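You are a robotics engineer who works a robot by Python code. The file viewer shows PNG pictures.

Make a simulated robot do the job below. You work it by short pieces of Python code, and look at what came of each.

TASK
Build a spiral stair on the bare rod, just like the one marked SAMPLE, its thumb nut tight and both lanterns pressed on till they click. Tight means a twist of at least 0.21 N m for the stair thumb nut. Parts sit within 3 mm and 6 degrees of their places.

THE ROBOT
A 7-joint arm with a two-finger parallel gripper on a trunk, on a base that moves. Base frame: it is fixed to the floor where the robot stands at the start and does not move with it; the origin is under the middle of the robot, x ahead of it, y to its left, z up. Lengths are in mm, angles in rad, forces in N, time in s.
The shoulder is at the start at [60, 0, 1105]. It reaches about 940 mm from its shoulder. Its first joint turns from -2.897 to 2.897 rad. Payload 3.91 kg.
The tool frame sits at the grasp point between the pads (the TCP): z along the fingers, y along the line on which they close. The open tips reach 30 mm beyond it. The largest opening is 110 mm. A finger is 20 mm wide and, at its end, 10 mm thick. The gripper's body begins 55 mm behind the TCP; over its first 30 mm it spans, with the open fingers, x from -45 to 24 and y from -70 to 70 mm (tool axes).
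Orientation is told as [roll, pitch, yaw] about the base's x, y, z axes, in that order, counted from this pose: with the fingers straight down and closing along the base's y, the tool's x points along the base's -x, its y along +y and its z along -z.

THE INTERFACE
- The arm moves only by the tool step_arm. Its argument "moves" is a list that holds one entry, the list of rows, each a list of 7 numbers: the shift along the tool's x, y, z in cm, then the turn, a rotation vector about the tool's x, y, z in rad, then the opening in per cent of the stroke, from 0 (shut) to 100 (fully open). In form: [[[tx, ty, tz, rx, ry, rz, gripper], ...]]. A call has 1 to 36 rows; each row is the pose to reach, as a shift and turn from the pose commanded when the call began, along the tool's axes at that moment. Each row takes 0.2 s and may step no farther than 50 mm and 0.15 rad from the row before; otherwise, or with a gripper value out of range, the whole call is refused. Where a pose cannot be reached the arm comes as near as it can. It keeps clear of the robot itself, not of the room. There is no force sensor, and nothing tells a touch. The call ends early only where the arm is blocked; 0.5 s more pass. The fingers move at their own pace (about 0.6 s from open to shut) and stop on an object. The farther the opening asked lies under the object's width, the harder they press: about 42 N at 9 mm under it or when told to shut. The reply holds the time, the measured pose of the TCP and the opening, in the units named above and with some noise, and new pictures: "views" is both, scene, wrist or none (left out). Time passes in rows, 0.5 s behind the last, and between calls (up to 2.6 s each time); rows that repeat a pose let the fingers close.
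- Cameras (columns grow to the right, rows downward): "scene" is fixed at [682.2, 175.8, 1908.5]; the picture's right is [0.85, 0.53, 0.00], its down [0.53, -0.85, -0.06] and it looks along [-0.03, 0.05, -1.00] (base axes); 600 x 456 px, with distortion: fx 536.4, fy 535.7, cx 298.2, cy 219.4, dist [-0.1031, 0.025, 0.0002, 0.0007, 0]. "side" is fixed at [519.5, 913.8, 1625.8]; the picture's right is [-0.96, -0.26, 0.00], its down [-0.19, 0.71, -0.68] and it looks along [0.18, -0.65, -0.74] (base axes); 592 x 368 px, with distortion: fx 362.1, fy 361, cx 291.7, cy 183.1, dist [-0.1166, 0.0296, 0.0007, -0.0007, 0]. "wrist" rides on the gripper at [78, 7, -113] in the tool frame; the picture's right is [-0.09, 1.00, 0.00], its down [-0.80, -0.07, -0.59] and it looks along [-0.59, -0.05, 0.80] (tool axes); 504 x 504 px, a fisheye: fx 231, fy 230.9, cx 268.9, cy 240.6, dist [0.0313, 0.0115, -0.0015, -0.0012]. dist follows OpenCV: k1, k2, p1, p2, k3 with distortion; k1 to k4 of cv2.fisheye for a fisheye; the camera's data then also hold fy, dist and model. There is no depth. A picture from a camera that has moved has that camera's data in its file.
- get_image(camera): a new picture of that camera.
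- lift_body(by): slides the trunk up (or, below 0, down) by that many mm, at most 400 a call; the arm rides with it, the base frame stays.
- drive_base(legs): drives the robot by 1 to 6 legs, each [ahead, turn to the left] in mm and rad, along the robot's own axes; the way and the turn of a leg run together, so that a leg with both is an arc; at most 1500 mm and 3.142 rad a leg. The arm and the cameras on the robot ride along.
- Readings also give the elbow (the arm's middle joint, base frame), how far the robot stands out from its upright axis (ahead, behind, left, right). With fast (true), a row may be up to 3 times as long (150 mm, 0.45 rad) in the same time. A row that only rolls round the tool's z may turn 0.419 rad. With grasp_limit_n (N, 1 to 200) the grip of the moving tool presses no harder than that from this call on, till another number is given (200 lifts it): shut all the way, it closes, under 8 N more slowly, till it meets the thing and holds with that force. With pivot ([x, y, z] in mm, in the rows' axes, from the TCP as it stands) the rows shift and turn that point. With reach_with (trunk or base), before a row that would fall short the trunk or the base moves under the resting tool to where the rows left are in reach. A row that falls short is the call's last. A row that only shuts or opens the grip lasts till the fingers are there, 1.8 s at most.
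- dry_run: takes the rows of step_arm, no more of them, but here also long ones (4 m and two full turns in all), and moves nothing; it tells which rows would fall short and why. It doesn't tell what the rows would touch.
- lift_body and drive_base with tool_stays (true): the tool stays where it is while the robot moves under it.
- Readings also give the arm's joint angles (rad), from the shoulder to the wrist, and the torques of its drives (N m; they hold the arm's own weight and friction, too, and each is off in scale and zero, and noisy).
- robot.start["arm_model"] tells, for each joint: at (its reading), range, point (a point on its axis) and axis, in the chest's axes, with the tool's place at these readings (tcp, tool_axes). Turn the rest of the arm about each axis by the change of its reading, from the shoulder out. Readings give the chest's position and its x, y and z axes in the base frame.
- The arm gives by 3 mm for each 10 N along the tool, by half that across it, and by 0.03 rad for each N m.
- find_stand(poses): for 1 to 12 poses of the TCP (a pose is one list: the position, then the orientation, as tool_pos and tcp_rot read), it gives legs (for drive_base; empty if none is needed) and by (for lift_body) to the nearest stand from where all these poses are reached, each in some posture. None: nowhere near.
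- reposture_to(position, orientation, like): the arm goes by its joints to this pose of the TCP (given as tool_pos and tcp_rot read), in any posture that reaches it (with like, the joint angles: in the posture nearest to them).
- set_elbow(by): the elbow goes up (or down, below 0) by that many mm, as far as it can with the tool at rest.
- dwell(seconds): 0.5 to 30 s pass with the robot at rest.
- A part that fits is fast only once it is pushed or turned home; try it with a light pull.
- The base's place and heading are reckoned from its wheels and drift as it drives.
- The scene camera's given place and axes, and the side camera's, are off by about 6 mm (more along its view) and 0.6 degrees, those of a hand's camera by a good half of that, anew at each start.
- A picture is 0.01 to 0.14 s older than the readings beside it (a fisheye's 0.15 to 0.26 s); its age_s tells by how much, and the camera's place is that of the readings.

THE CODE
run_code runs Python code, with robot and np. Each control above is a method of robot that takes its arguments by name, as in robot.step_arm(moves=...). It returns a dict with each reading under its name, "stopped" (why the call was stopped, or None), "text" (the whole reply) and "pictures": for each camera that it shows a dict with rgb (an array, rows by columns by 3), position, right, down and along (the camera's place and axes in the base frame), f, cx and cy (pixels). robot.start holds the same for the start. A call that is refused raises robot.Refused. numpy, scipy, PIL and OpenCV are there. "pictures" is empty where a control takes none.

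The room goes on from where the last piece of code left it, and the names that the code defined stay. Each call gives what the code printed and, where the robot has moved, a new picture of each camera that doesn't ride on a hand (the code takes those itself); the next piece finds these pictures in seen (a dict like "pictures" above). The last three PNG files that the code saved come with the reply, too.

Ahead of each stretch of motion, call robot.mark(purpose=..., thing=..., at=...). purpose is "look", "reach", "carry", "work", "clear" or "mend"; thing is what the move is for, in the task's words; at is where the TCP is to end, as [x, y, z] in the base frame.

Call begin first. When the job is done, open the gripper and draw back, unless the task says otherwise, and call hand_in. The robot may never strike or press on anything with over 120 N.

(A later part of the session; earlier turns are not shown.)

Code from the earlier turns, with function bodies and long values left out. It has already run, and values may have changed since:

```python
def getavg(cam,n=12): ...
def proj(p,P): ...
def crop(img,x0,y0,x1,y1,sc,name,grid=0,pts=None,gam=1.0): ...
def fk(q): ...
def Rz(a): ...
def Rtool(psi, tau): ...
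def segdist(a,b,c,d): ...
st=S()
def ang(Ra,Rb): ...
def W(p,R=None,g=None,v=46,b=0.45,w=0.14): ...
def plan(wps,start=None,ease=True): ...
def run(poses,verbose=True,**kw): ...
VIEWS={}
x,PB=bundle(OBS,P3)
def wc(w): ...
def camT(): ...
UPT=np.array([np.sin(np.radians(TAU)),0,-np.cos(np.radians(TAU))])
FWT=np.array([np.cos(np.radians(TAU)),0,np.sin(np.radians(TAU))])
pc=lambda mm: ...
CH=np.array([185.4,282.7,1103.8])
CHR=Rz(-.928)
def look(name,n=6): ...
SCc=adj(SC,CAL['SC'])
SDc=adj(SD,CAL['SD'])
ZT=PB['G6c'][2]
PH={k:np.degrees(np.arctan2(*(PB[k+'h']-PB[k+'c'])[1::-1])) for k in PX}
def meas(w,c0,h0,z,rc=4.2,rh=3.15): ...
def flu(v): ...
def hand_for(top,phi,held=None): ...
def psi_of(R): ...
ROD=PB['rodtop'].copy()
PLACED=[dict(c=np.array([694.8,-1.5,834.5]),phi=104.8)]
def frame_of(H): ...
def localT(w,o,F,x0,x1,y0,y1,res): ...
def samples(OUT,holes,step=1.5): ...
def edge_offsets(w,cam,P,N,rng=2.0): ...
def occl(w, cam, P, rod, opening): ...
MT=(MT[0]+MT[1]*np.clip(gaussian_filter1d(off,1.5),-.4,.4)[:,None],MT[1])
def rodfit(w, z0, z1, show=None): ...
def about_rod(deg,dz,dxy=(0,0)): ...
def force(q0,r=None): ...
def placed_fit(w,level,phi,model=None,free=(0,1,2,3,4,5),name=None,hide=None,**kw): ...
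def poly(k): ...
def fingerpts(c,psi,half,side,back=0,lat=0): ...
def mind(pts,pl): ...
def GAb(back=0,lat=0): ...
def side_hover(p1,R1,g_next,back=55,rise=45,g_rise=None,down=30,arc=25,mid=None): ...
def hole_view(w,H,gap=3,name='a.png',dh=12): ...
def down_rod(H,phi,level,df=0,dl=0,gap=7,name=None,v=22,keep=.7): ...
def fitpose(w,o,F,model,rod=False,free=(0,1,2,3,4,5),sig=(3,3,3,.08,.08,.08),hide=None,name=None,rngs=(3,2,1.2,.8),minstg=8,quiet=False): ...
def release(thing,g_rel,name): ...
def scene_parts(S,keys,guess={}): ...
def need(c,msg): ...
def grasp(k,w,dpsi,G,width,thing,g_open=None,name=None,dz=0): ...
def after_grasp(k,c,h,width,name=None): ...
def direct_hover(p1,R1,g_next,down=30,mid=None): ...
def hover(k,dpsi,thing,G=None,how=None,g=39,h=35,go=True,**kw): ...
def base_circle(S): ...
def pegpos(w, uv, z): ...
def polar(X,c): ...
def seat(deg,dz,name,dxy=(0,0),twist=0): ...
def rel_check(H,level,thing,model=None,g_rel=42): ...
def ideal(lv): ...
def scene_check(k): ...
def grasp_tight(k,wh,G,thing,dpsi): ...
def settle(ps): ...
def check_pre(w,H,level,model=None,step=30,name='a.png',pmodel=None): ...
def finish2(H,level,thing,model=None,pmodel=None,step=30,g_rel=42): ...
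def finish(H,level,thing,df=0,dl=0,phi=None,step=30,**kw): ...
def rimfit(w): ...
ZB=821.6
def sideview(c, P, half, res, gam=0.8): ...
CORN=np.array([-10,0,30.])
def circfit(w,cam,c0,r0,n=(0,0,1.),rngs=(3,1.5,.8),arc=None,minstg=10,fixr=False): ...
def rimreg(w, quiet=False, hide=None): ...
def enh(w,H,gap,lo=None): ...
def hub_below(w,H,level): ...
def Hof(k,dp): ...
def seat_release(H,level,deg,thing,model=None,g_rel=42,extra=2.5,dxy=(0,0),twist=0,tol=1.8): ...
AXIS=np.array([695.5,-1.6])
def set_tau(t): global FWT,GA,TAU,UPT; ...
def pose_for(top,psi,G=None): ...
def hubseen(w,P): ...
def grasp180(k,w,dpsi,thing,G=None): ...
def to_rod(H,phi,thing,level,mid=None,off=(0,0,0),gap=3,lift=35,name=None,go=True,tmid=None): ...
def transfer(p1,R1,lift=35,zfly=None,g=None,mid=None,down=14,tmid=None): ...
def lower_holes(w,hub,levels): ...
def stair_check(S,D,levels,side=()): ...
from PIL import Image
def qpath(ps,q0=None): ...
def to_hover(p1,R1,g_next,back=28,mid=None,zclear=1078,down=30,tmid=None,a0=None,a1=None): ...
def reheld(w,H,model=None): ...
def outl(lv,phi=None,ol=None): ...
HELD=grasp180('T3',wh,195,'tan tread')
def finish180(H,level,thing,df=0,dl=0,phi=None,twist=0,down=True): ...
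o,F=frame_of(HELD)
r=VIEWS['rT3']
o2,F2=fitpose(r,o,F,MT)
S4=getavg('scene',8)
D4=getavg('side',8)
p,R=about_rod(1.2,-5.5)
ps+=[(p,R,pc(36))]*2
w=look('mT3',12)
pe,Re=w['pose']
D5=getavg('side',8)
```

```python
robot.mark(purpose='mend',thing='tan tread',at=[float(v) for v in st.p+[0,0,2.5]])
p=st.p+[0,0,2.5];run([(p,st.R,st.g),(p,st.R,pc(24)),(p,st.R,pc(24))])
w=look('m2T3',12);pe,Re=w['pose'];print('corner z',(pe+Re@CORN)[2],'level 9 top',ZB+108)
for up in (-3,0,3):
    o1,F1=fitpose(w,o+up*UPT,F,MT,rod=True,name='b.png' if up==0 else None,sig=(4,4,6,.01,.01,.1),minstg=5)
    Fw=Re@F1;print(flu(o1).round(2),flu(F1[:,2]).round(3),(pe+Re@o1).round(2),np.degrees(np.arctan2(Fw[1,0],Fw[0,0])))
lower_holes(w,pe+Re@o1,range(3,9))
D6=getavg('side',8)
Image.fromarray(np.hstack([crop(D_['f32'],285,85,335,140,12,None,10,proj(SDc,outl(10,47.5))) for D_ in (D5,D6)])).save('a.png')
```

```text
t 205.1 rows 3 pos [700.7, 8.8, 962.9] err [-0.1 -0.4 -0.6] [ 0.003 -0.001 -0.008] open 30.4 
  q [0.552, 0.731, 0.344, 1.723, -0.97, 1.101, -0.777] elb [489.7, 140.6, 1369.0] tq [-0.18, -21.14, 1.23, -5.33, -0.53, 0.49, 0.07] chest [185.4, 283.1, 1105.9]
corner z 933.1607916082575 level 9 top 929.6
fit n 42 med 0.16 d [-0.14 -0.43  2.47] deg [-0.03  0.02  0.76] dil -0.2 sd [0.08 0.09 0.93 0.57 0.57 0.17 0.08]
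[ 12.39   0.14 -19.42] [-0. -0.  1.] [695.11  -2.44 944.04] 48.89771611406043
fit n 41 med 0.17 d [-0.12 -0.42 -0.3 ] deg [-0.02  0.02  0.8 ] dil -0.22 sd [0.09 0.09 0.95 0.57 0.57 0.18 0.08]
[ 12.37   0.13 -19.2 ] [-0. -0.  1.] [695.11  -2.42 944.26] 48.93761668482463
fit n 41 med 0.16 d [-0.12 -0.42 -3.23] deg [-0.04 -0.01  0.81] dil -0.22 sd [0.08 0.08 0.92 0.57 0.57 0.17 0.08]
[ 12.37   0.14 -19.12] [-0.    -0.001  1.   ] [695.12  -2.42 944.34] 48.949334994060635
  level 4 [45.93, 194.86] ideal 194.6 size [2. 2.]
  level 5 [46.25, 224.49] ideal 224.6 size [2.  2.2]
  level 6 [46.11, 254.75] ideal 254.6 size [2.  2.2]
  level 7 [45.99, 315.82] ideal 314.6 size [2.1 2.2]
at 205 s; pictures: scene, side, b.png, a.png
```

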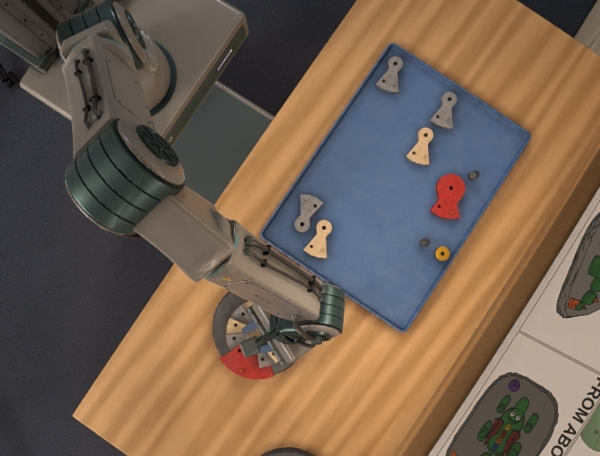

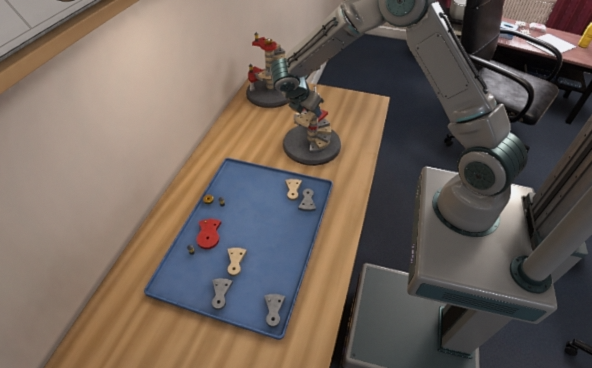

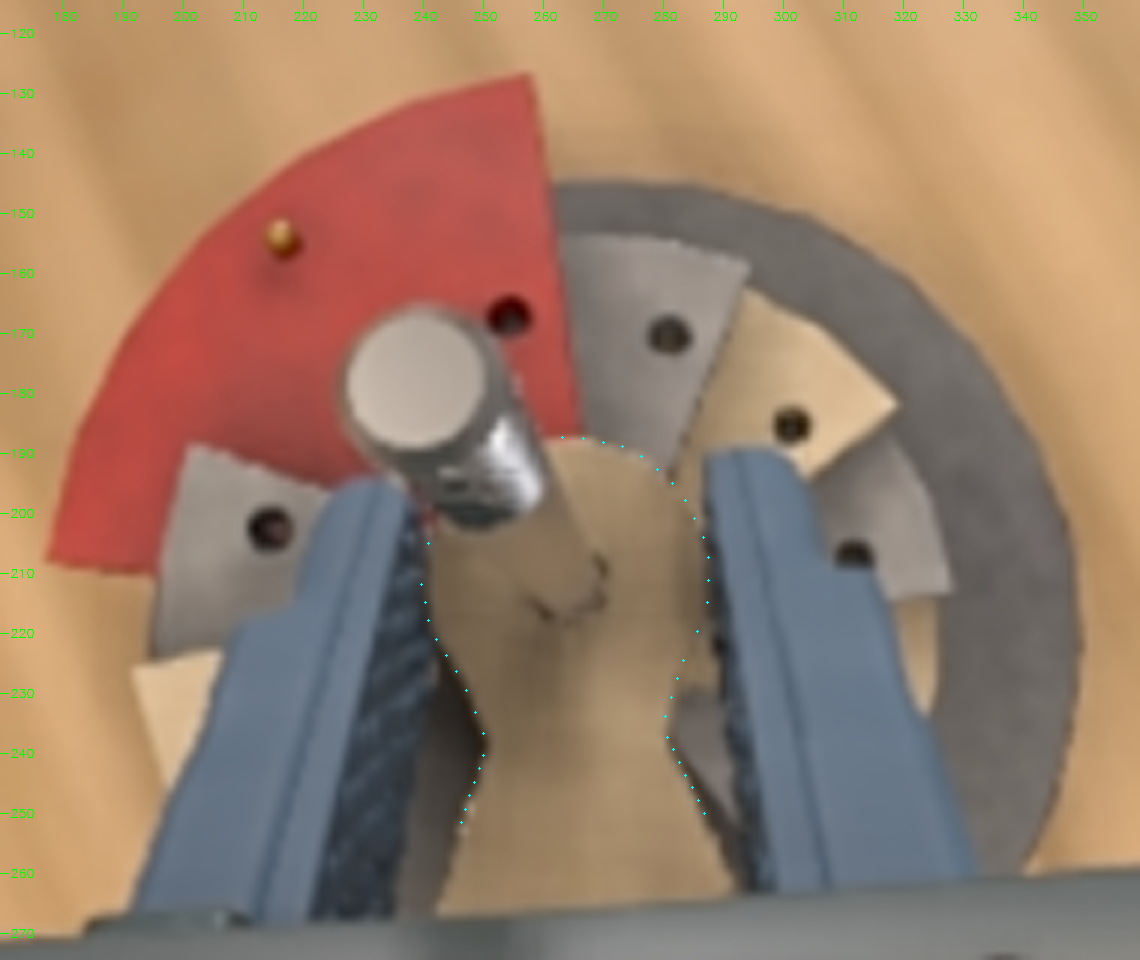

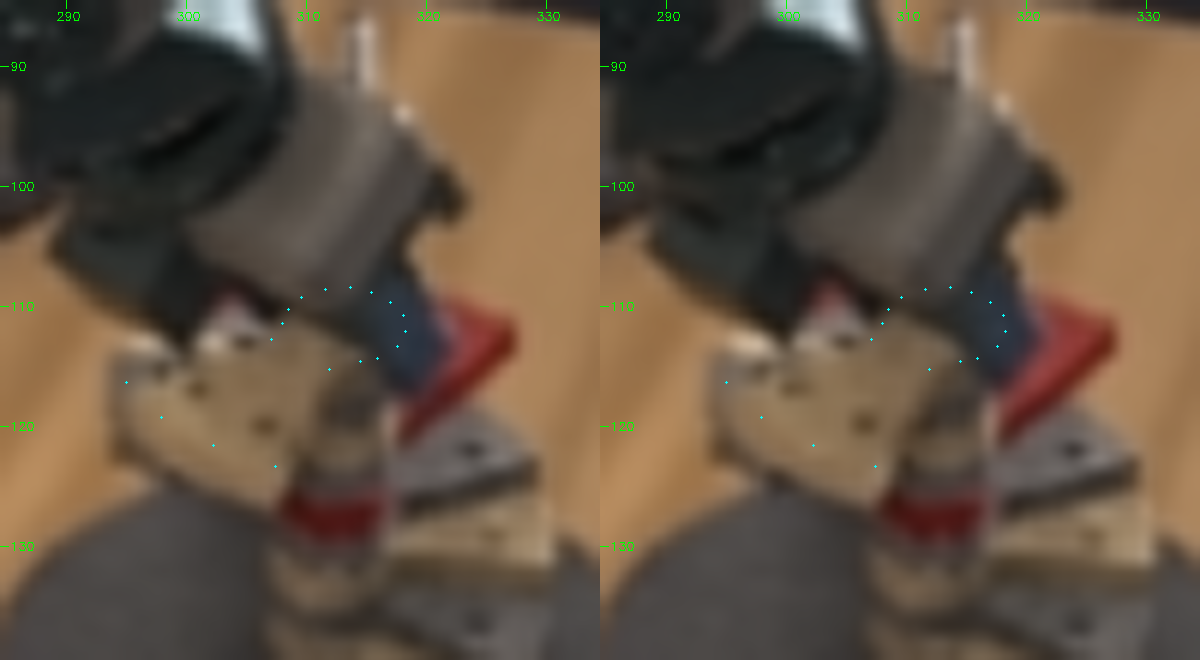

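```python
ex=F1[:,0]-UPT*(UPT@F1[:,0]);HELD['c']=o1;HELD['h']=o1+45.9*ex/np.linalg.norm(ex);o,F=frame_of(HELD)
zt=ZB+120;dz=zt-(st.p+st.R@HELD['c'])[2]-2.6;print(dz)
robot.mark(purpose='work',thing='tan tread',at=[float(v) for v in st.p+[0,0,dz]])
ws=seat(0,dz,'sT3',twist=-4.4);pe,Re=ws['pose'];print('top z',(pe+Re@HELD['c'])[2],zt)
oo,FF=fitpose(ws,o,F,MT,rod=True,name='b.png',sig=(4,4,6,.01,.01,.1),minstg=5);Fw=Re@FF;print('phi',np.degrees(np.arctan2(Fw[1,0],Fw[0,0])),pe+Re@oo)
lower_holes(ws,pe+Re@oo,range(3,9));S5=getavg('scene',8);D7=getavg('side',8);stair_check(S5,D7,range(5,9))
Image.fromarray(np.hstack([crop(D_['f32'],285,85,335,140,12,None,10,proj(SDc,outl(10,44.6))) for D_ in (D6,D7)])).save('a.png')
```

```text
-5.369307160838025
t 207.0 rows 8 pos [701.6, 9.4, 960.6] err [-0.   0.6  2.5] [-0.005  0.004 -0.001] open 30.4 
  q [0.541, 0.756, 0.335, 1.681, -0.934, 1.147, -0.747] elb [494.2, 144.5, 1357.9] tq [-0.03, -18.46, 1.42, -4.54, 0.1, -0.12, 0.18] chest [185.1, 283.3, 1105.8]
[-0.1281  0.3438  3.002  -0.0035  0.0047 -0.001 ]
force [-0.5 -0.3  5.3]
top z 941.2839118486438 941.6
fit n 41 med 0.12 d [-0.02  0.09  0.24] deg [ 0.01  0.05 -0.09] dil -0.19 sd [0.08 0.08 0.84 0.57 0.57 0.17 0.07]
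phi 44.67146136292017 [695.30634259  -1.73816776 941.52210837]
  level 4 [46.06, 194.08] ideal 194.6 size [2.  2.1]
  level 5 [46.13, 223.95] ideal 224.6 size [2.  2.1]
  level 7 [45.62, 313.82] ideal 314.6 size [2.  2.1]
5 [ 0. -0.] [45.33, 223.93] ideal 224.6 
6 [-0.5  0.1] [45.14, 253.69] ideal 254.6 
7 [-0.5 -0.3] [45.21, 314.61] ideal 314.6 
8 [-1.1  0. ] [44.58, 345.25] ideal 344.6
at 207 s; pictures: scene, side, b.png, a.png
```

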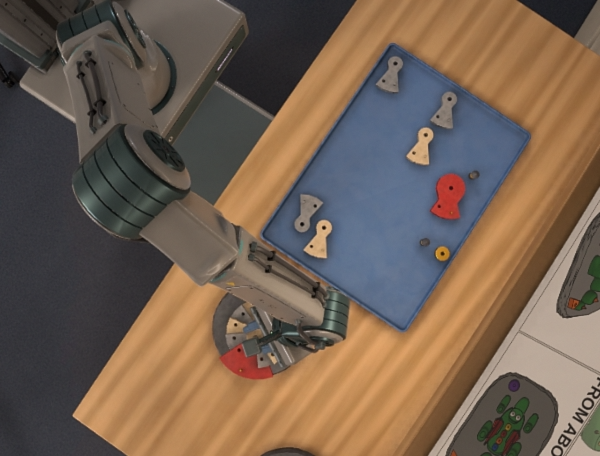

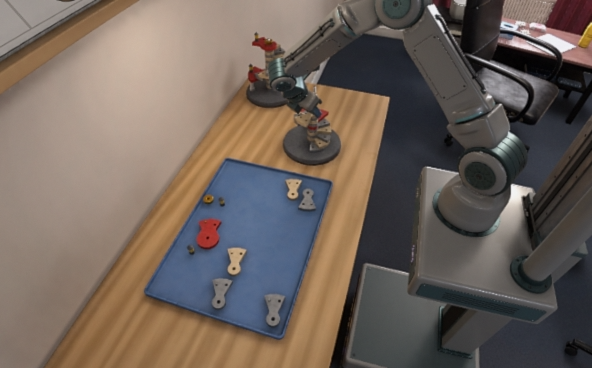

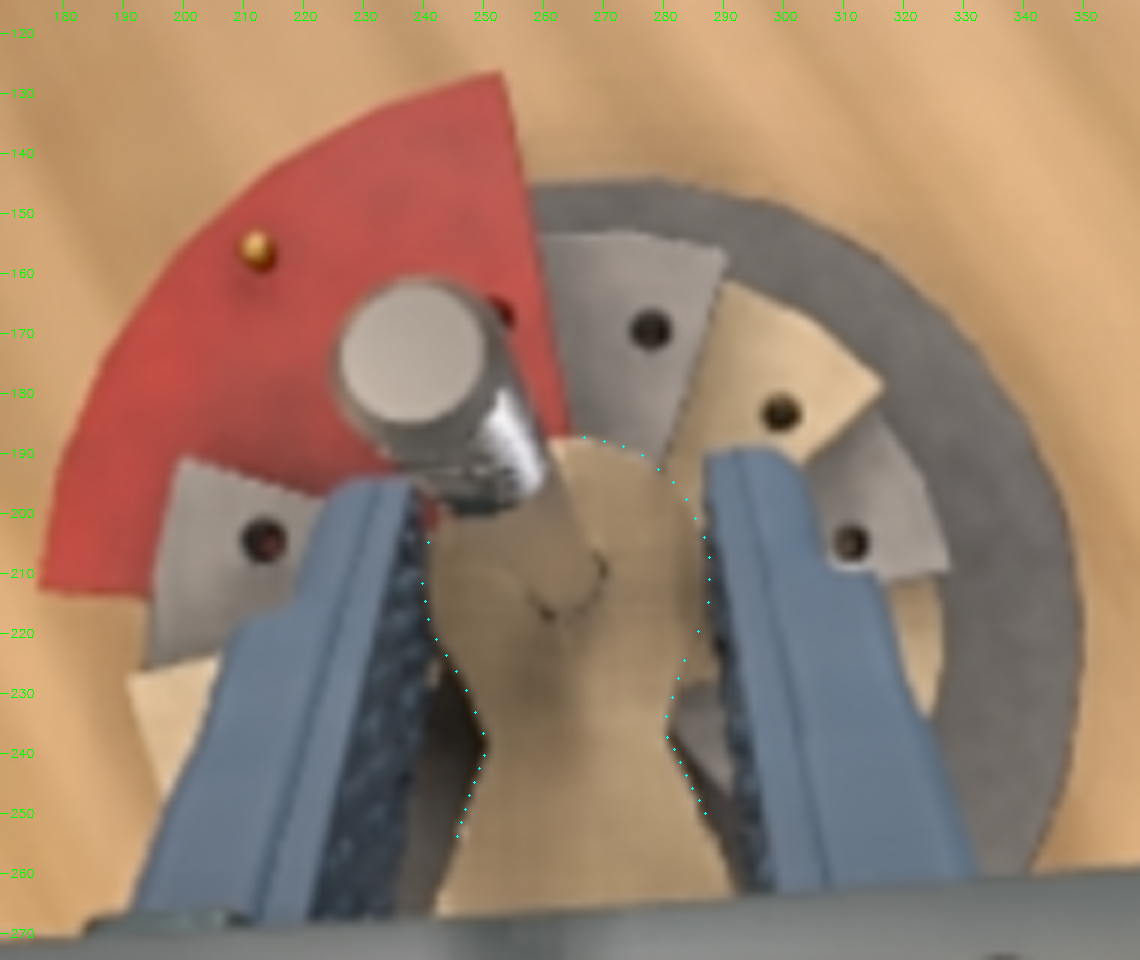

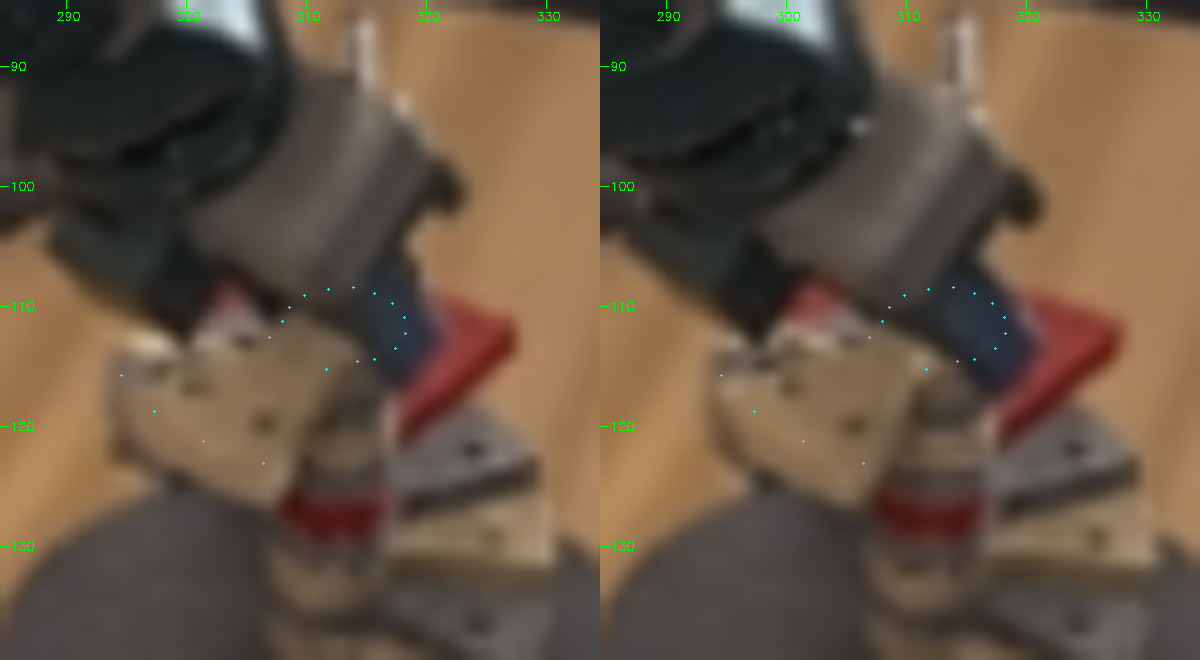

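```python
own=poly('G7');wedge=(np.array([[61.4,-9.6],[61.8,7.6],[57,24.4],[48.4,39.4],[14.2,13.8],[19.8,-5.0]])@Rz(PH['G7'])[:2,:2].T+PB['G7c'][:2]).astype(np.float32)
for al in (0,10,15,18,22):
  for back in (0,2):
    psi=PH['G7']+15-al;half=(35+2.6)/2;c=PB['G7c']
    print(al,back,'T5 open %.1f'%mind(fingerpts(c,psi,half,-1,back),poly('T5')),'own wedge closed %.1f'%mind(fingerpts(c,psi,15.6,1,back),wedge),'own open %.1f'%mind(fingerpts(c,psi,half,1,back),wedge),'left x min',fingerpts(c,psi,half,1,back)[:,0].min().round(1))
S5=getavg('scene',8)
P=np.r_[fingerpts(PB['G7c'],PH['G7']-7,18.8,-1,2),fingerpts(PB['G7c'],PH['G7']-7,18.8,1,2)]
crop(S5['f32'],255,180,345,265,10,'a.png',10,proj(SCc,np.c_[P,np.full(len(P),ZT)]));
```

```text
0 0 T5 open -0.5 own wedge closed 9.0 own open 11.4 left x min 625.3
0 2 T5 open -0.3 own wedge closed 10.6 own open 12.7 left x min 625.7
10 0 T5 open -1.2 own wedge closed 5.7 own open 7.9 left x min 626.6
10 2 T5 open -0.3 own wedge closed 7.5 own open 9.3 left x min 626.6
15 0 T5 open -0.6 own wedge closed 4.1 own open 6.2 left x min 626.2
15 2 T5 open 0.9 own wedge closed 6.0 own open 7.6 left x min 626.1
18 0 T5 open 0.1 own wedge closed 3.1 own open 5.2 left x min 625.8
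18 2 T5 open 1.6 own wedge closed 5.1 own open 6.5 left x min 625.6
22 0 T5 open 1.2 own wedge closed 1.9 own open 3.8 left x min 625.4
22 2 T5 open 2.8 own wedge closed 3.9 own open 5.2 left x min 625.0
at 207 s; pictures: a.png
```

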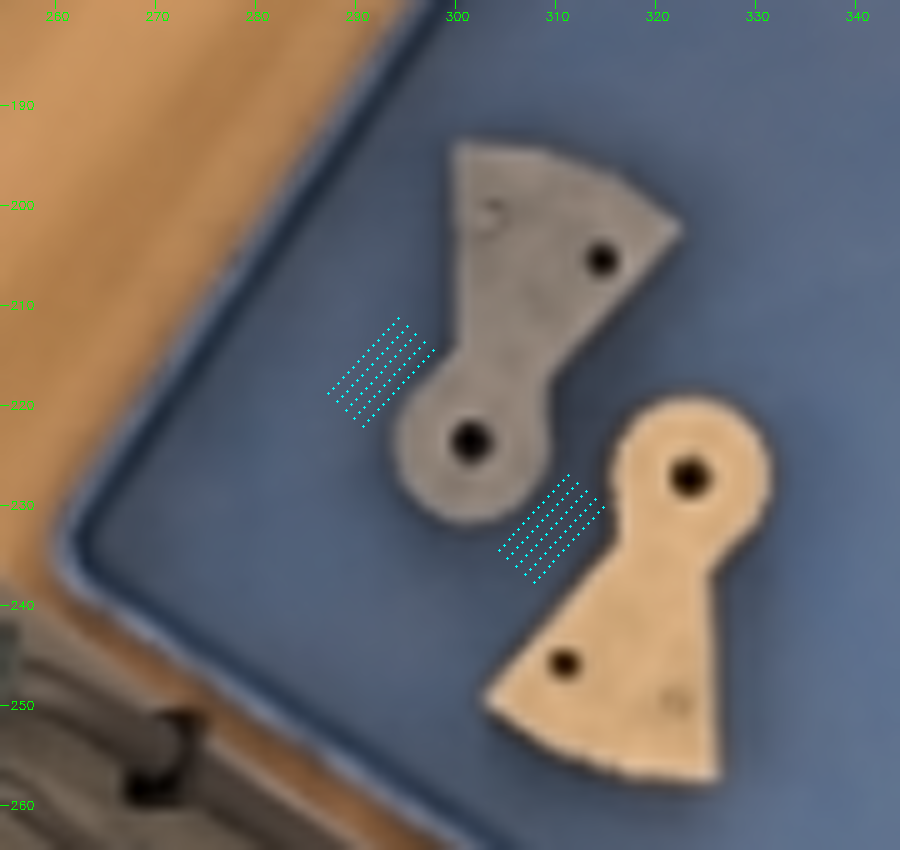

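```python
def release(thing,g_rel,name,unload=2.0):
    p=st.p+[0,0,14]
    robot.mark(purpose='clear',thing=thing,at=[float(v) for v in p])
    ps=[(st.p+[0,0,unload],st.R,g_rel)]*2; ps+=settle(plan([W(p,v=14)],start=ps[-1])); run(ps); return look(name)
wr=release('tan tread',pc(42),'xT3');pl=placed_fit(wr,10,ideal(10),free=(0,1,5),name='b.png');PLACED.append(pl)
lower_holes(wr,pl['c'],range(3,9))
set_tau(45);G7G=GAb(2,0)
ps=hover('G7',-7,'grey tread',G=G7G,how=to_hover,g=35,h=16,back=20,zclear=1082,tmid=25,go=False)
print(qpath(ps)[::2].round(2));print(np.array([p for p,_,_ in ps])[::2].round(0))
```

```text
t 208.2 rows 5 pos [702.2, 10.2, 974.6] err [0.6 1.4 2.5] [-0.003  0.003 -0.001] open 42.6 
  q [0.541, 0.733, 0.339, 1.679, -0.92, 1.161, -0.764] elb [490.1, 141.8, 1363.6] tq [0.11, -21.21, 1.36, -5.71, -0.46, 0.62, 0.07] chest [185.4, 283.1, 1105.8]
fit n 46 med 0.22 d [-0.44 -0.67  0.  ] deg [ 0.    0.   -0.04] dil 0.11 sd [0.11 0.07 0.17 0.05]
placed {'c': array([695.65945329,  -2.38855648, 941.6       ]), 'phi': np.float64(44.55763393439133)}
  level 4 [46.51, 194.11] ideal 194.6 size [1.9 2. ]
  level 5 [46.62, 223.66] ideal 224.6 size [2.  2.2]
27 every row is in reach ('forearm 74 body 36 fingers 21 ikerr 0.0', array([0.55, 0.86, 0.05, 2.03, 0.99, 0.87, 0.34]))
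[[ 0.5   0.68  0.29  1.67 -0.86  1.17 -0.83]
 [ 0.41  0.58  0.2   1.58 -0.7   1.31 -0.91]
 [ 0.33  0.59  0.09  1.51 -0.53  1.4  -0.77]
 [ 0.29  0.61  0.01  1.48 -0.37  1.46 -0.59]
 [ 0.28  0.61 -0.03  1.47 -0.23  1.5  -0.41]
 [ 0.29  0.61 -0.05  1.5  -0.09  1.5  -0.21]
 [ 0.32  0.61 -0.05  1.55  0.05  1.47 -0.01]
 [ 0.36  0.62 -0.04  1.62  0.19  1.4   0.16]
 [ 0.4   0.64 -0.02  1.71  0.33  1.3   0.3 ]
 [ 0.45  0.68 -0.    1.81  0.5   1.18  0.39]
 [ 0.5   0.72  0.02  1.92  0.69  1.05  0.43]
 [ 0.55  0.78  0.06  2.03  0.92  0.9   0.4 ]
 [ 0.55  0.85  0.06  2.03  0.98  0.87  0.35]
 [ 0.54  0.86  0.05  2.03  0.99  0.87  0.34]]
[[ 704.   13.  999.]
 [ 709.   30. 1074.]
 [ 704.   49. 1079.]
 [ 699.   66. 1078.]
 [ 693.   84. 1075.]
 [ 687.  101. 1066.]
 [ 681.  119. 1049.]
 [ 676.  136. 1025.]
 [ 670.  154.  994.]
 [ 664.  171.  958.]
 [ 659.  188.  921.]
 [ 653.  205.  882.]
 [ 652.  207.  855.]
 [ 652.  207.  851.]]
at 208 s; pictures: scene, side, b.png
```

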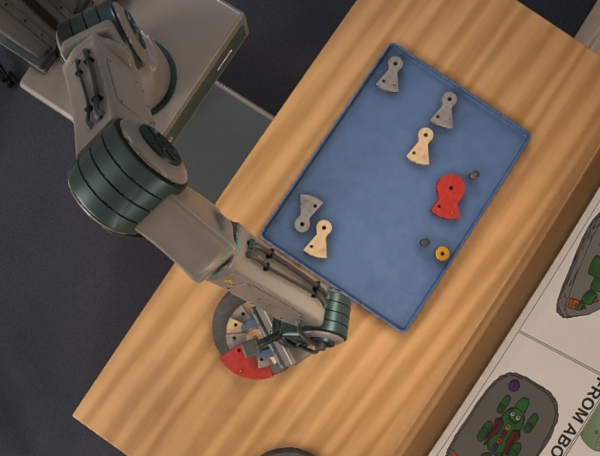

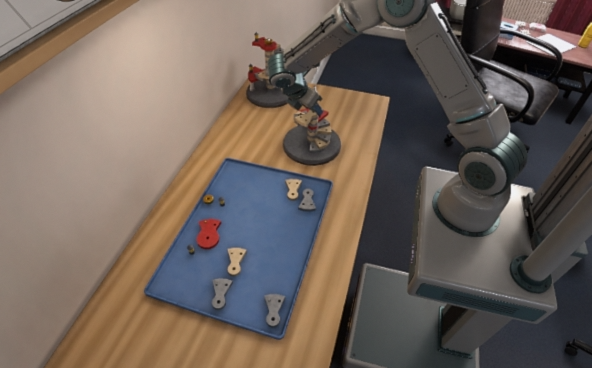

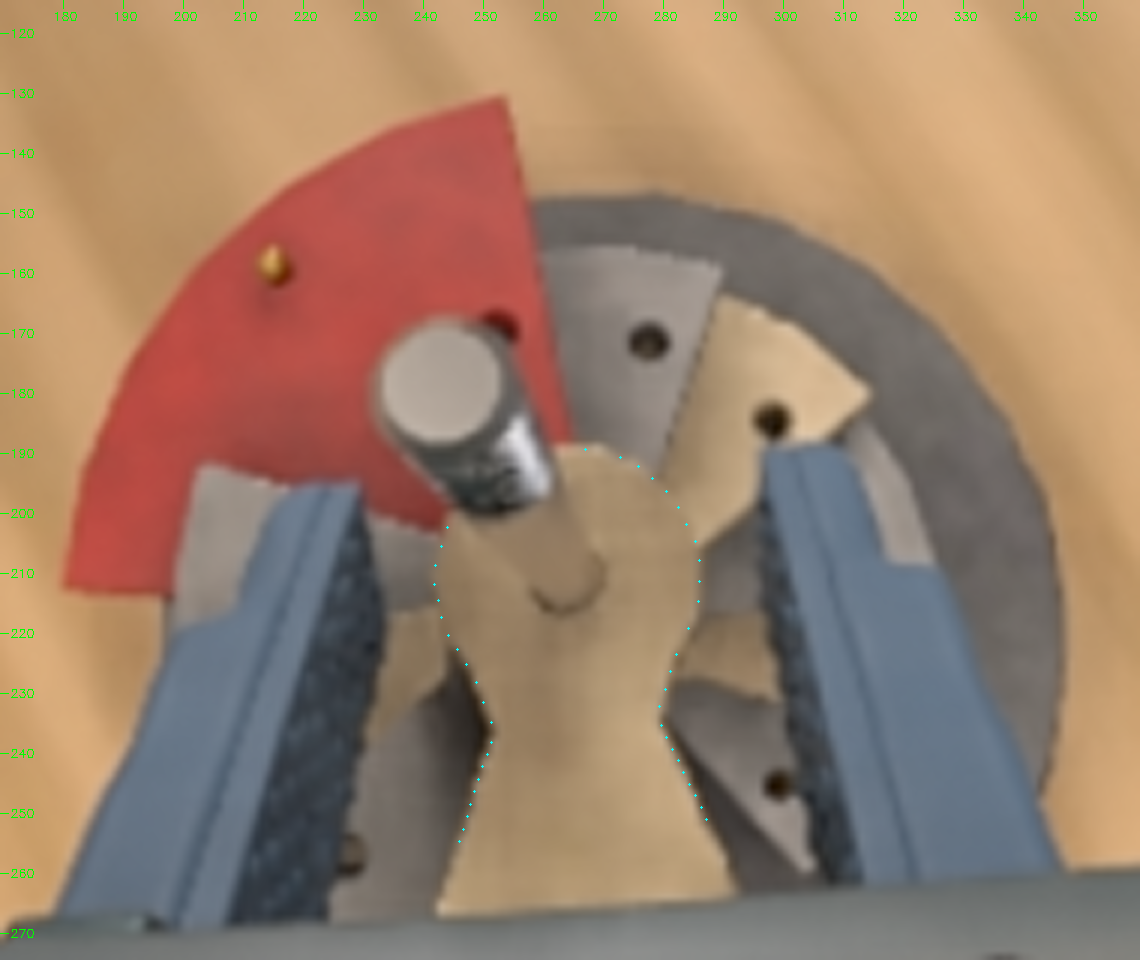

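```python
PLACED[-1]=dict(c=np.array([*AXIS,ZB+120]),phi=44.6)
def fore(ps):
    Q=qpath(ps);a=np.array([*AXIS,820]);b=np.array([*AXIS,1035]);o=[]
    for q in Q:
        P=fk(q)[2]@CHR.T+CH;o.append([segdist(P[4],P[5],a,b),*P[5]])
    return np.array(o)
p1,R1=pose_for(PB['G7c']+[0,0,16],PH['G7']-7,G7G)
def wide(p1,R1,g):
    top=st.p+[8,15,0];top[2]=1082
    return settle(plan([W(top,b=25),W([672,150,1060],Rtool(160,25),g),W(p1+[-6,0,45],Rtool(psi_of(R1)+2,39),b=20),W(p1,R1,v=16)]))
ps=hover('G7',-7,'grey tread',G=G7G,how=wide,g=35,h=16,go=False)
print(np.c_[np.array([p for p,_,_ in ps]),fore(ps)].round(0))
```

```text
28 every row is in reach ('forearm 96 body 36 fingers 21 ikerr 0.0', array([0.55, 0.86, 0.06, 2.03, 0.99, 0.86, 0.34]))
[[ 704.   12.  999.  188.  763.  114. 1166.]
 [ 707.   18. 1043.  225.  766.  120. 1211.]
 [ 707.   30. 1075.  257.  772.  126. 1244.]
 [ 704.   42. 1078.  264.  778.  129. 1249.]
 [ 700.   55. 1077.  266.  782.  129. 1249.]
 [ 697.   67. 1074.  266.  785.  129. 1249.]
 [ 693.   79. 1072.  266.  786.  128. 1249.]
 [ 689.   91. 1070.  264.  785.  127. 1248.]
 [ 686.  103. 1068.  262.  782.  124. 1247.]
 [ 682.  115. 1063.  257.  778.  121. 1245.]
 [ 679.  125. 1058.  249.  773.  118. 1240.]
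 [ 676.  135. 1051.  240.  767.  113. 1233.]
 [ 673.  144. 1042.  228.  760.  108. 1224.]
 [ 670.  153. 1032.  214.  751.  103. 1213.]
 [ 667.  160. 1020.  198.  741.   97. 1200.]
 [ 664.  167. 1007.  180.  731.   92. 1185.]
 [ 661.  174.  992.  161.  719.   86. 1168.]
 [ 659.  179.  976.  141.  707.   81. 1150.]
 [ 656.  185.  960.  124.  693.   77. 1131.]
 [ 654.  190.  944.  110.  677.   75. 1112.]
 [ 651.  196.  928.  101.  661.   74. 1093.]
 [ 649.  201.  912.  101.  644.   76. 1074.]
 [ 648.  206.  891.  103.  630.   76. 1049.]
 [ 649.  207.  874.  101.  626.   72. 1027.]
 [ 651.  207.  859.   98.  626.   67. 1006.]
 [ 652.  207.  854.   97.  626.   65. 1000.]
 [ 652.  207.  852.   96.  626.   65.  997.]
 [ 652.  207.  851.   96.  626.   64.  996.]]
at 208 s; pictures: scene, side
```

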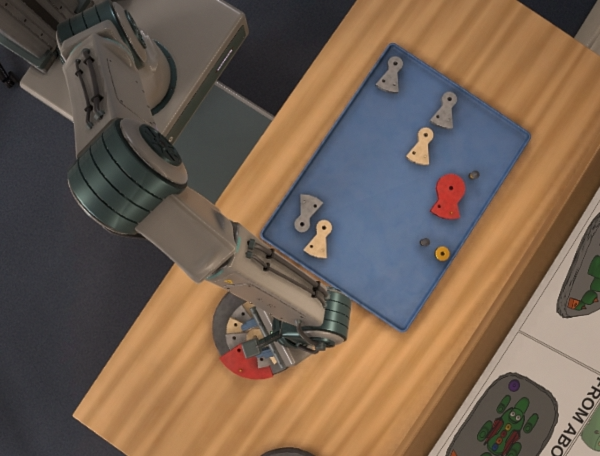

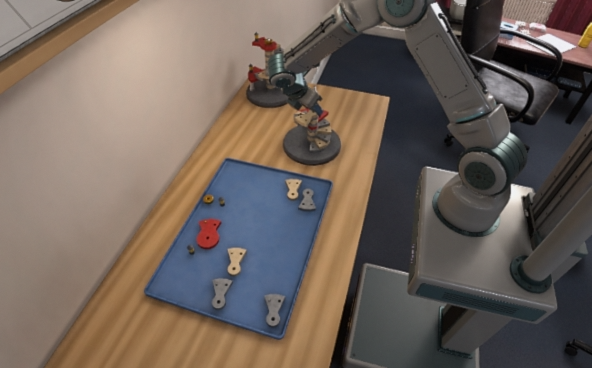

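```python
scene_check('G7');scene_check('T5')
wh=hover('G7',-7,'grey tread',G=G7G,how=wide,g=35,h=16)
S_=getavg('scene',4);D_=getavg('side',4);stair_check(S_,D_,range(6,11))
c,h,d,a=meas(wh,PB['G7c'],PB['G7h'],ZT);print(c,d,a,flu(wh['pose'][1].T@(c-wh['pose'][0])),flu(G7G))
```

```text
scene G7 [-0.2  0.1 -0. ] 45.9 0.2
scene T5 [-0.1 -0.   0. ] 45.8 0.2
28 every row is in reach ('forearm 96 body 36 fingers 21 ikerr 0.0', array([0.55, 0.86, 0.06, 2.03, 0.99, 0.86, 0.34]))
t 214.2 rows 28 pos [653.5, 207.4, 853.5] err [1.1 0.5 2.3] [-0.002 -0.002  0.005] open 35.5 
  q [0.763, 0.885, 0.311, 2.028, 0.777, 0.726, 0.499] elb [479.2, 66.2, 1319.0] tq [0.04, -19.4, 2.16, -2.59, 0.19, 0.76, 0.1] chest [185.4, 283.0, 1105.7]
6 [-0.6 -0.3] [45.56, 253.66] ideal 254.6 
7 [-0.6 -0.5] [45.33, 314.33] ideal 314.6 
8 [-0.3 -0. ] [45.36, 345.44] ideal 344.6 
9 [0.1 0. ] [46.19, 15.54] ideal 14.6 
10 [0.5 0.3] [47.03, 45.11] ideal 44.6 
[656.01180097 222.4420917  817.36708569] 45.987009897184706 86.28756361168138 [ 15.5557234   -0.19605015 -35.17698564] [ 16.14213562  -0.         -17.78427125]
at 214 s; pictures: scene, side, c.png
```

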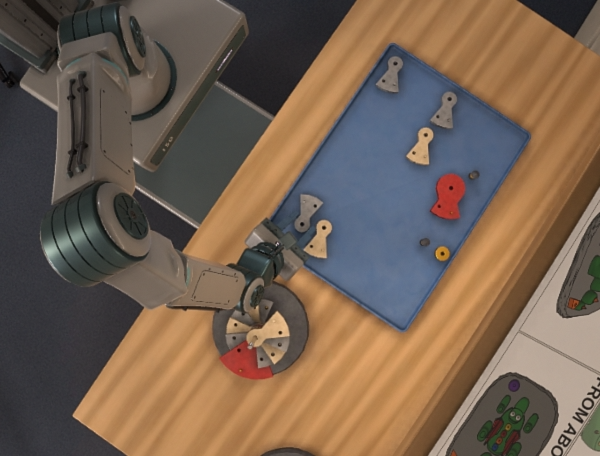

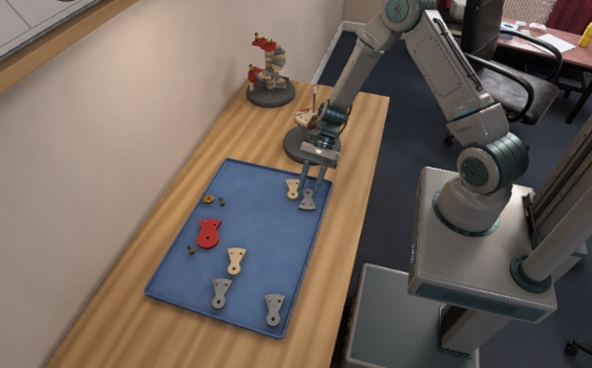

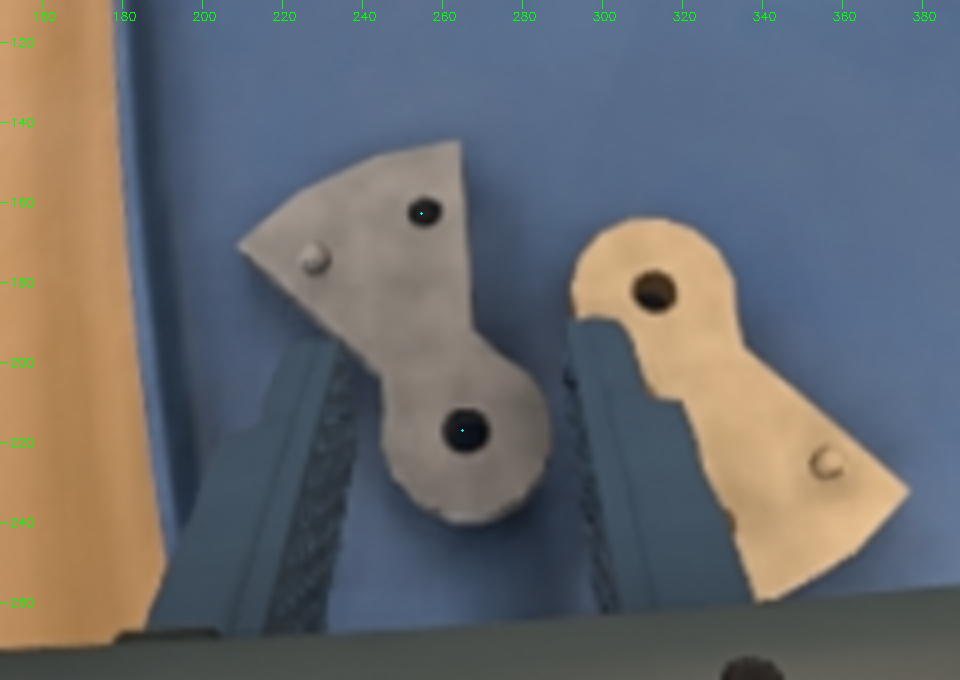

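```python
PLACED[-1]['phi']=44.8
HELD=grasp_tight('G7',wh,G7G,'grey tread',-7)
def to_rod2(H,phi,ways,gap=3):
    p,R=hand_for(np.array([*AXIS,ROD[2]+12+gap-.3]),phi,H)
    return settle(plan(ways+[W(p+[0,0,24],R,b=10),W(p,R,v=20)])),p,R
ps=to_rod(HELD,ideal(11),'grey tread',11,go=False,lift=120)
print(np.c_[np.array([p for p,_,_ in ps]),fore(ps)].round(0))
```

```text
seen [656.01 222.44 817.37] 45.99 86.29
move [  0.06  -0.63 -16.84]
t 216.1 rows 6 pos [653.4, 207.3, 834.1] err [ 1.   1.  -0.3] [-0.003 -0.003 -0.002] open 30.4 
  q [0.766, 0.929, 0.312, 2.016, 0.787, 0.7, 0.475] elb [482.3, 59.1, 1299.5] tq [0.38, -19.83, 2.29, -2.39, 0.18, 0.81, 0.08] chest [185.4, 283.1, 1105.7]
plane from scale -17.7 from arm -17.89
expected [ 15.59   0.16 -17.89] [ 61.22   5.84 -17.83] held [ 16.15  -0.13 -17.8 ] [ 61.62   6.32 -17.8 ] corner z 1.61
15 every row is in reach ('forearm 96 body 50 fingers 11 ikerr 0.0', array([0.87, 0.68, 0.07, 1.49, 0.67, 1.4 , 0.89]))
[[ 652.  206.  851.   96.  625.   64.  996.]
 [ 652.  206.  879.   96.  625.   64. 1024.]
 [ 652.  206.  907.   97.  625.   64. 1052.]
 [ 652.  206.  935.  106.  625.   64. 1080.]
 [ 654.  197.  966.  118.  626.   55. 1111.]
 [ 658.  171. 1000.  134.  626.   30. 1145.]
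 [ 662.  145. 1034.  160.  627.    5. 1179.]
 [ 667.  117. 1066.  190.  628.  -23. 1211.]
 [ 673.   82. 1090.  218.  628.  -56. 1235.]
 [ 680.   40. 1096.  236.  630.  -96. 1241.]
 [ 687.   -2. 1092.  251.  631. -136. 1237.]
 [ 689.  -16. 1076.  246.  631. -149. 1221.]
 [ 689.  -16. 1070.  242.  631. -149. 1215.]
 [ 689.  -16. 1067.  239.  631. -149. 1212.]
 [ 689.  -16. 1067.  239.  631. -149. 1212.]]
at 216 s; pictures: scene, side, b.png
```

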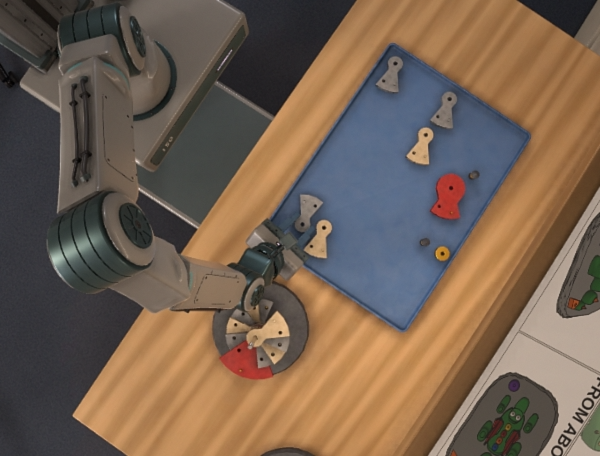

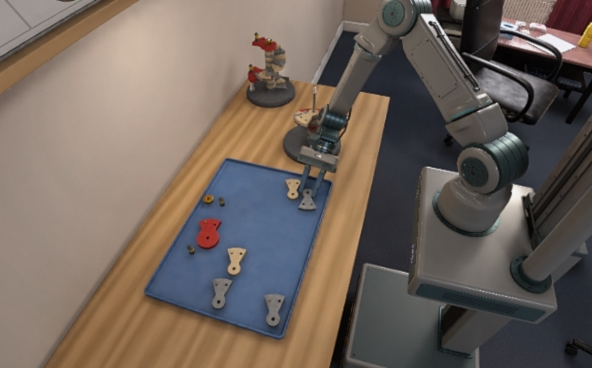

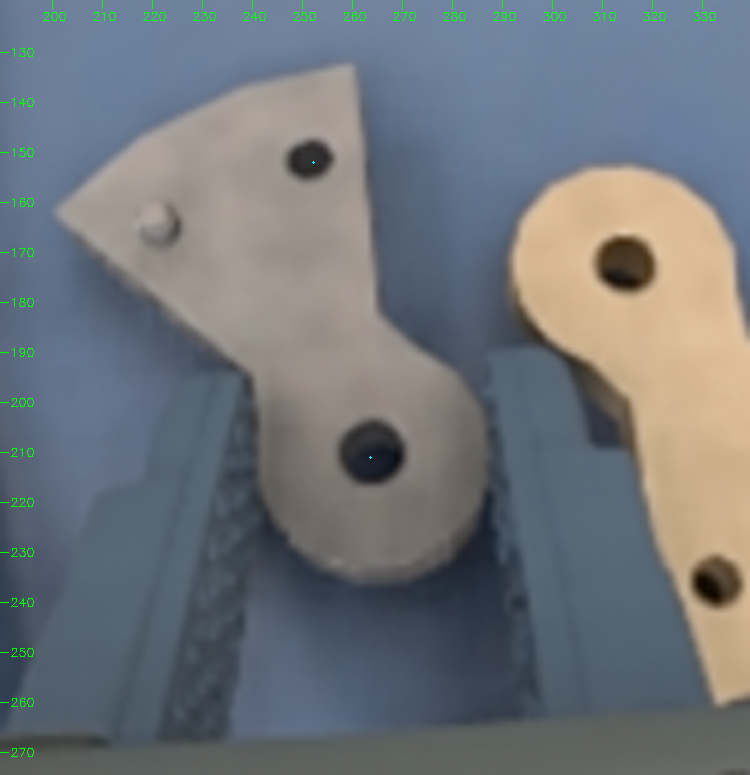

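```python
w=to_rod(HELD,ideal(11),'grey tread',11,lift=120)
```

```text
15 every row is in reach ('forearm 96 body 50 fingers 11 ikerr 0.0', array([0.87, 0.68, 0.07, 1.49, 0.67, 1.4 , 0.89]))
t 219.3 rows 15 pos [688.0, -15.9, 1068.4] err [-1.   0.5  1.8] [0.004 0.005 0.   ] open 30.4 
  q [0.934, 0.679, 0.168, 1.491, 0.62, 1.374, 0.93] elb [404.7, 67.0, 1376.0] tq [-0.15, -22.12, 1.09, -6.14, 0.8, 0.45, 0.04] chest [185.4, 283.0, 1105.6]
[-0.3734  0.8294  2.7051  0.0021  0.0036 -0.    ]
hub at [ 695.15   -0.97 1050.86] axis by pose: fwd -0.44 left -0.57
at 219 s; pictures: scene, side, a.png
```

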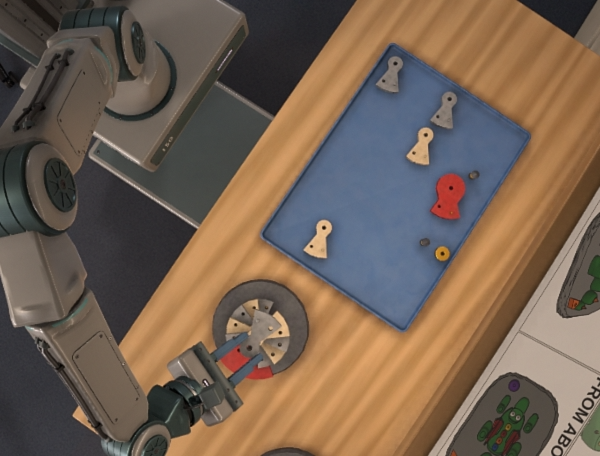

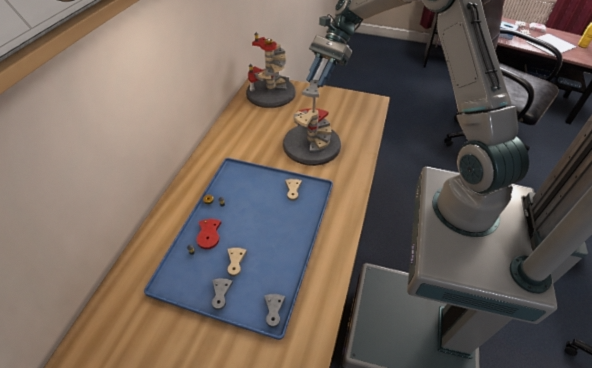

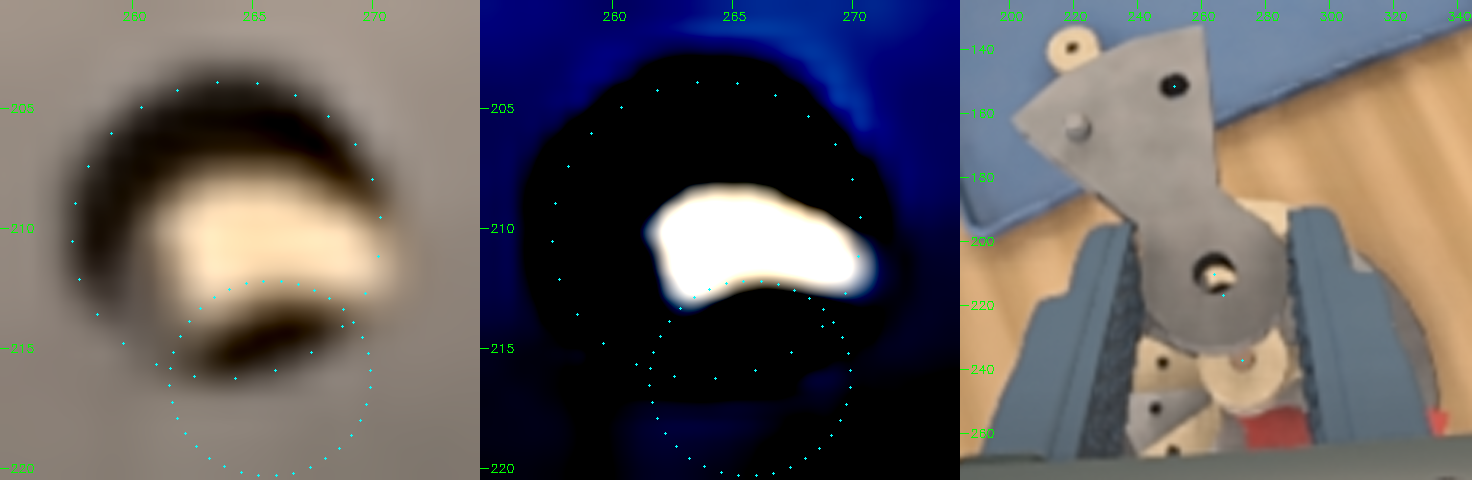

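```python
def enter(H,df=0,dl=0,depth=4.0,name=None,model=None):
    w0=VIEWS[name or 'r'+H['k']] if 'e'+H['k'] not in VIEWS else VIEWS['e'+H['k']]
    q0=np.array(st.last['joint torques']);d=df*(st.R@FWT)+dl*(st.R@[0,-1,0]);A=st.p+d
    dz=(ROD[2]+12-depth-1.3)-(st.p+st.R@H['c'])[2]
    ws=([W(A+[0,0,-1.2],v=3,b=.3)] if np.linalg.norm(d)>.4 else [])+[W(A+[0,0,dz],v=4)]
    run(settle(plan(ws)));w=look('e'+H['k'],12);pe,Re=w['pose'];hub=pe+Re@H['c']
    print('devs',w['devs'][:3].mean(0).round(4),'force',force(q0).round(1),'hub',hub.round(2),'tip depth in hole %.1f'%(ROD[2]+12-hub[2]))
    o,F=frame_of(H);fitpose(w,o,F,model or MT,rod=True)
    g=hub[2]-12-ROD[2];b=crop(w['f32'],185,125,345,275,3.2,None,20,np.r_[H['uv'],proj(wc(w),[ROD])],gam=.8)
    Image.fromarray(np.hstack([enh(w,H,g),enh(w,H,g,1),b[:480]])).save('a.png');return w
w=enter(HELD,df=-0.7,dl=-0.65)
```

```text
t 220.5 rows 5 pos [689.5, -15.9, 1059.8] err [0.2 1.4 1.2] [0.004 0.005 0.   ] open 30.4 
  q [0.934, 0.693, 0.166, 1.494, 0.62, 1.361, 0.922] elb [406.7, 63.1, 1374.7] tq [0.15, -22.17, 1.09, -6.15, 0.73, 0.5, 0.05] chest [185.4, 283.0, 1105.6]
devs [ 0.0232  1.2252  1.6886  0.0019  0.005  -0.0012] force [ 0.4  0.2 -0.2] hub [ 695.82   -1.51 1042.09] tip depth in hole 4.1
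fit n 144 med 0.17 d [ 0.56  0.03 -1.41] deg [-0.29 -0.98  0.19] dil -0.1 sd [0.15 0.04 0.48 0.23 0.28 0.07 0.03]
at 221 s; pictures: scene, side, a.png
```

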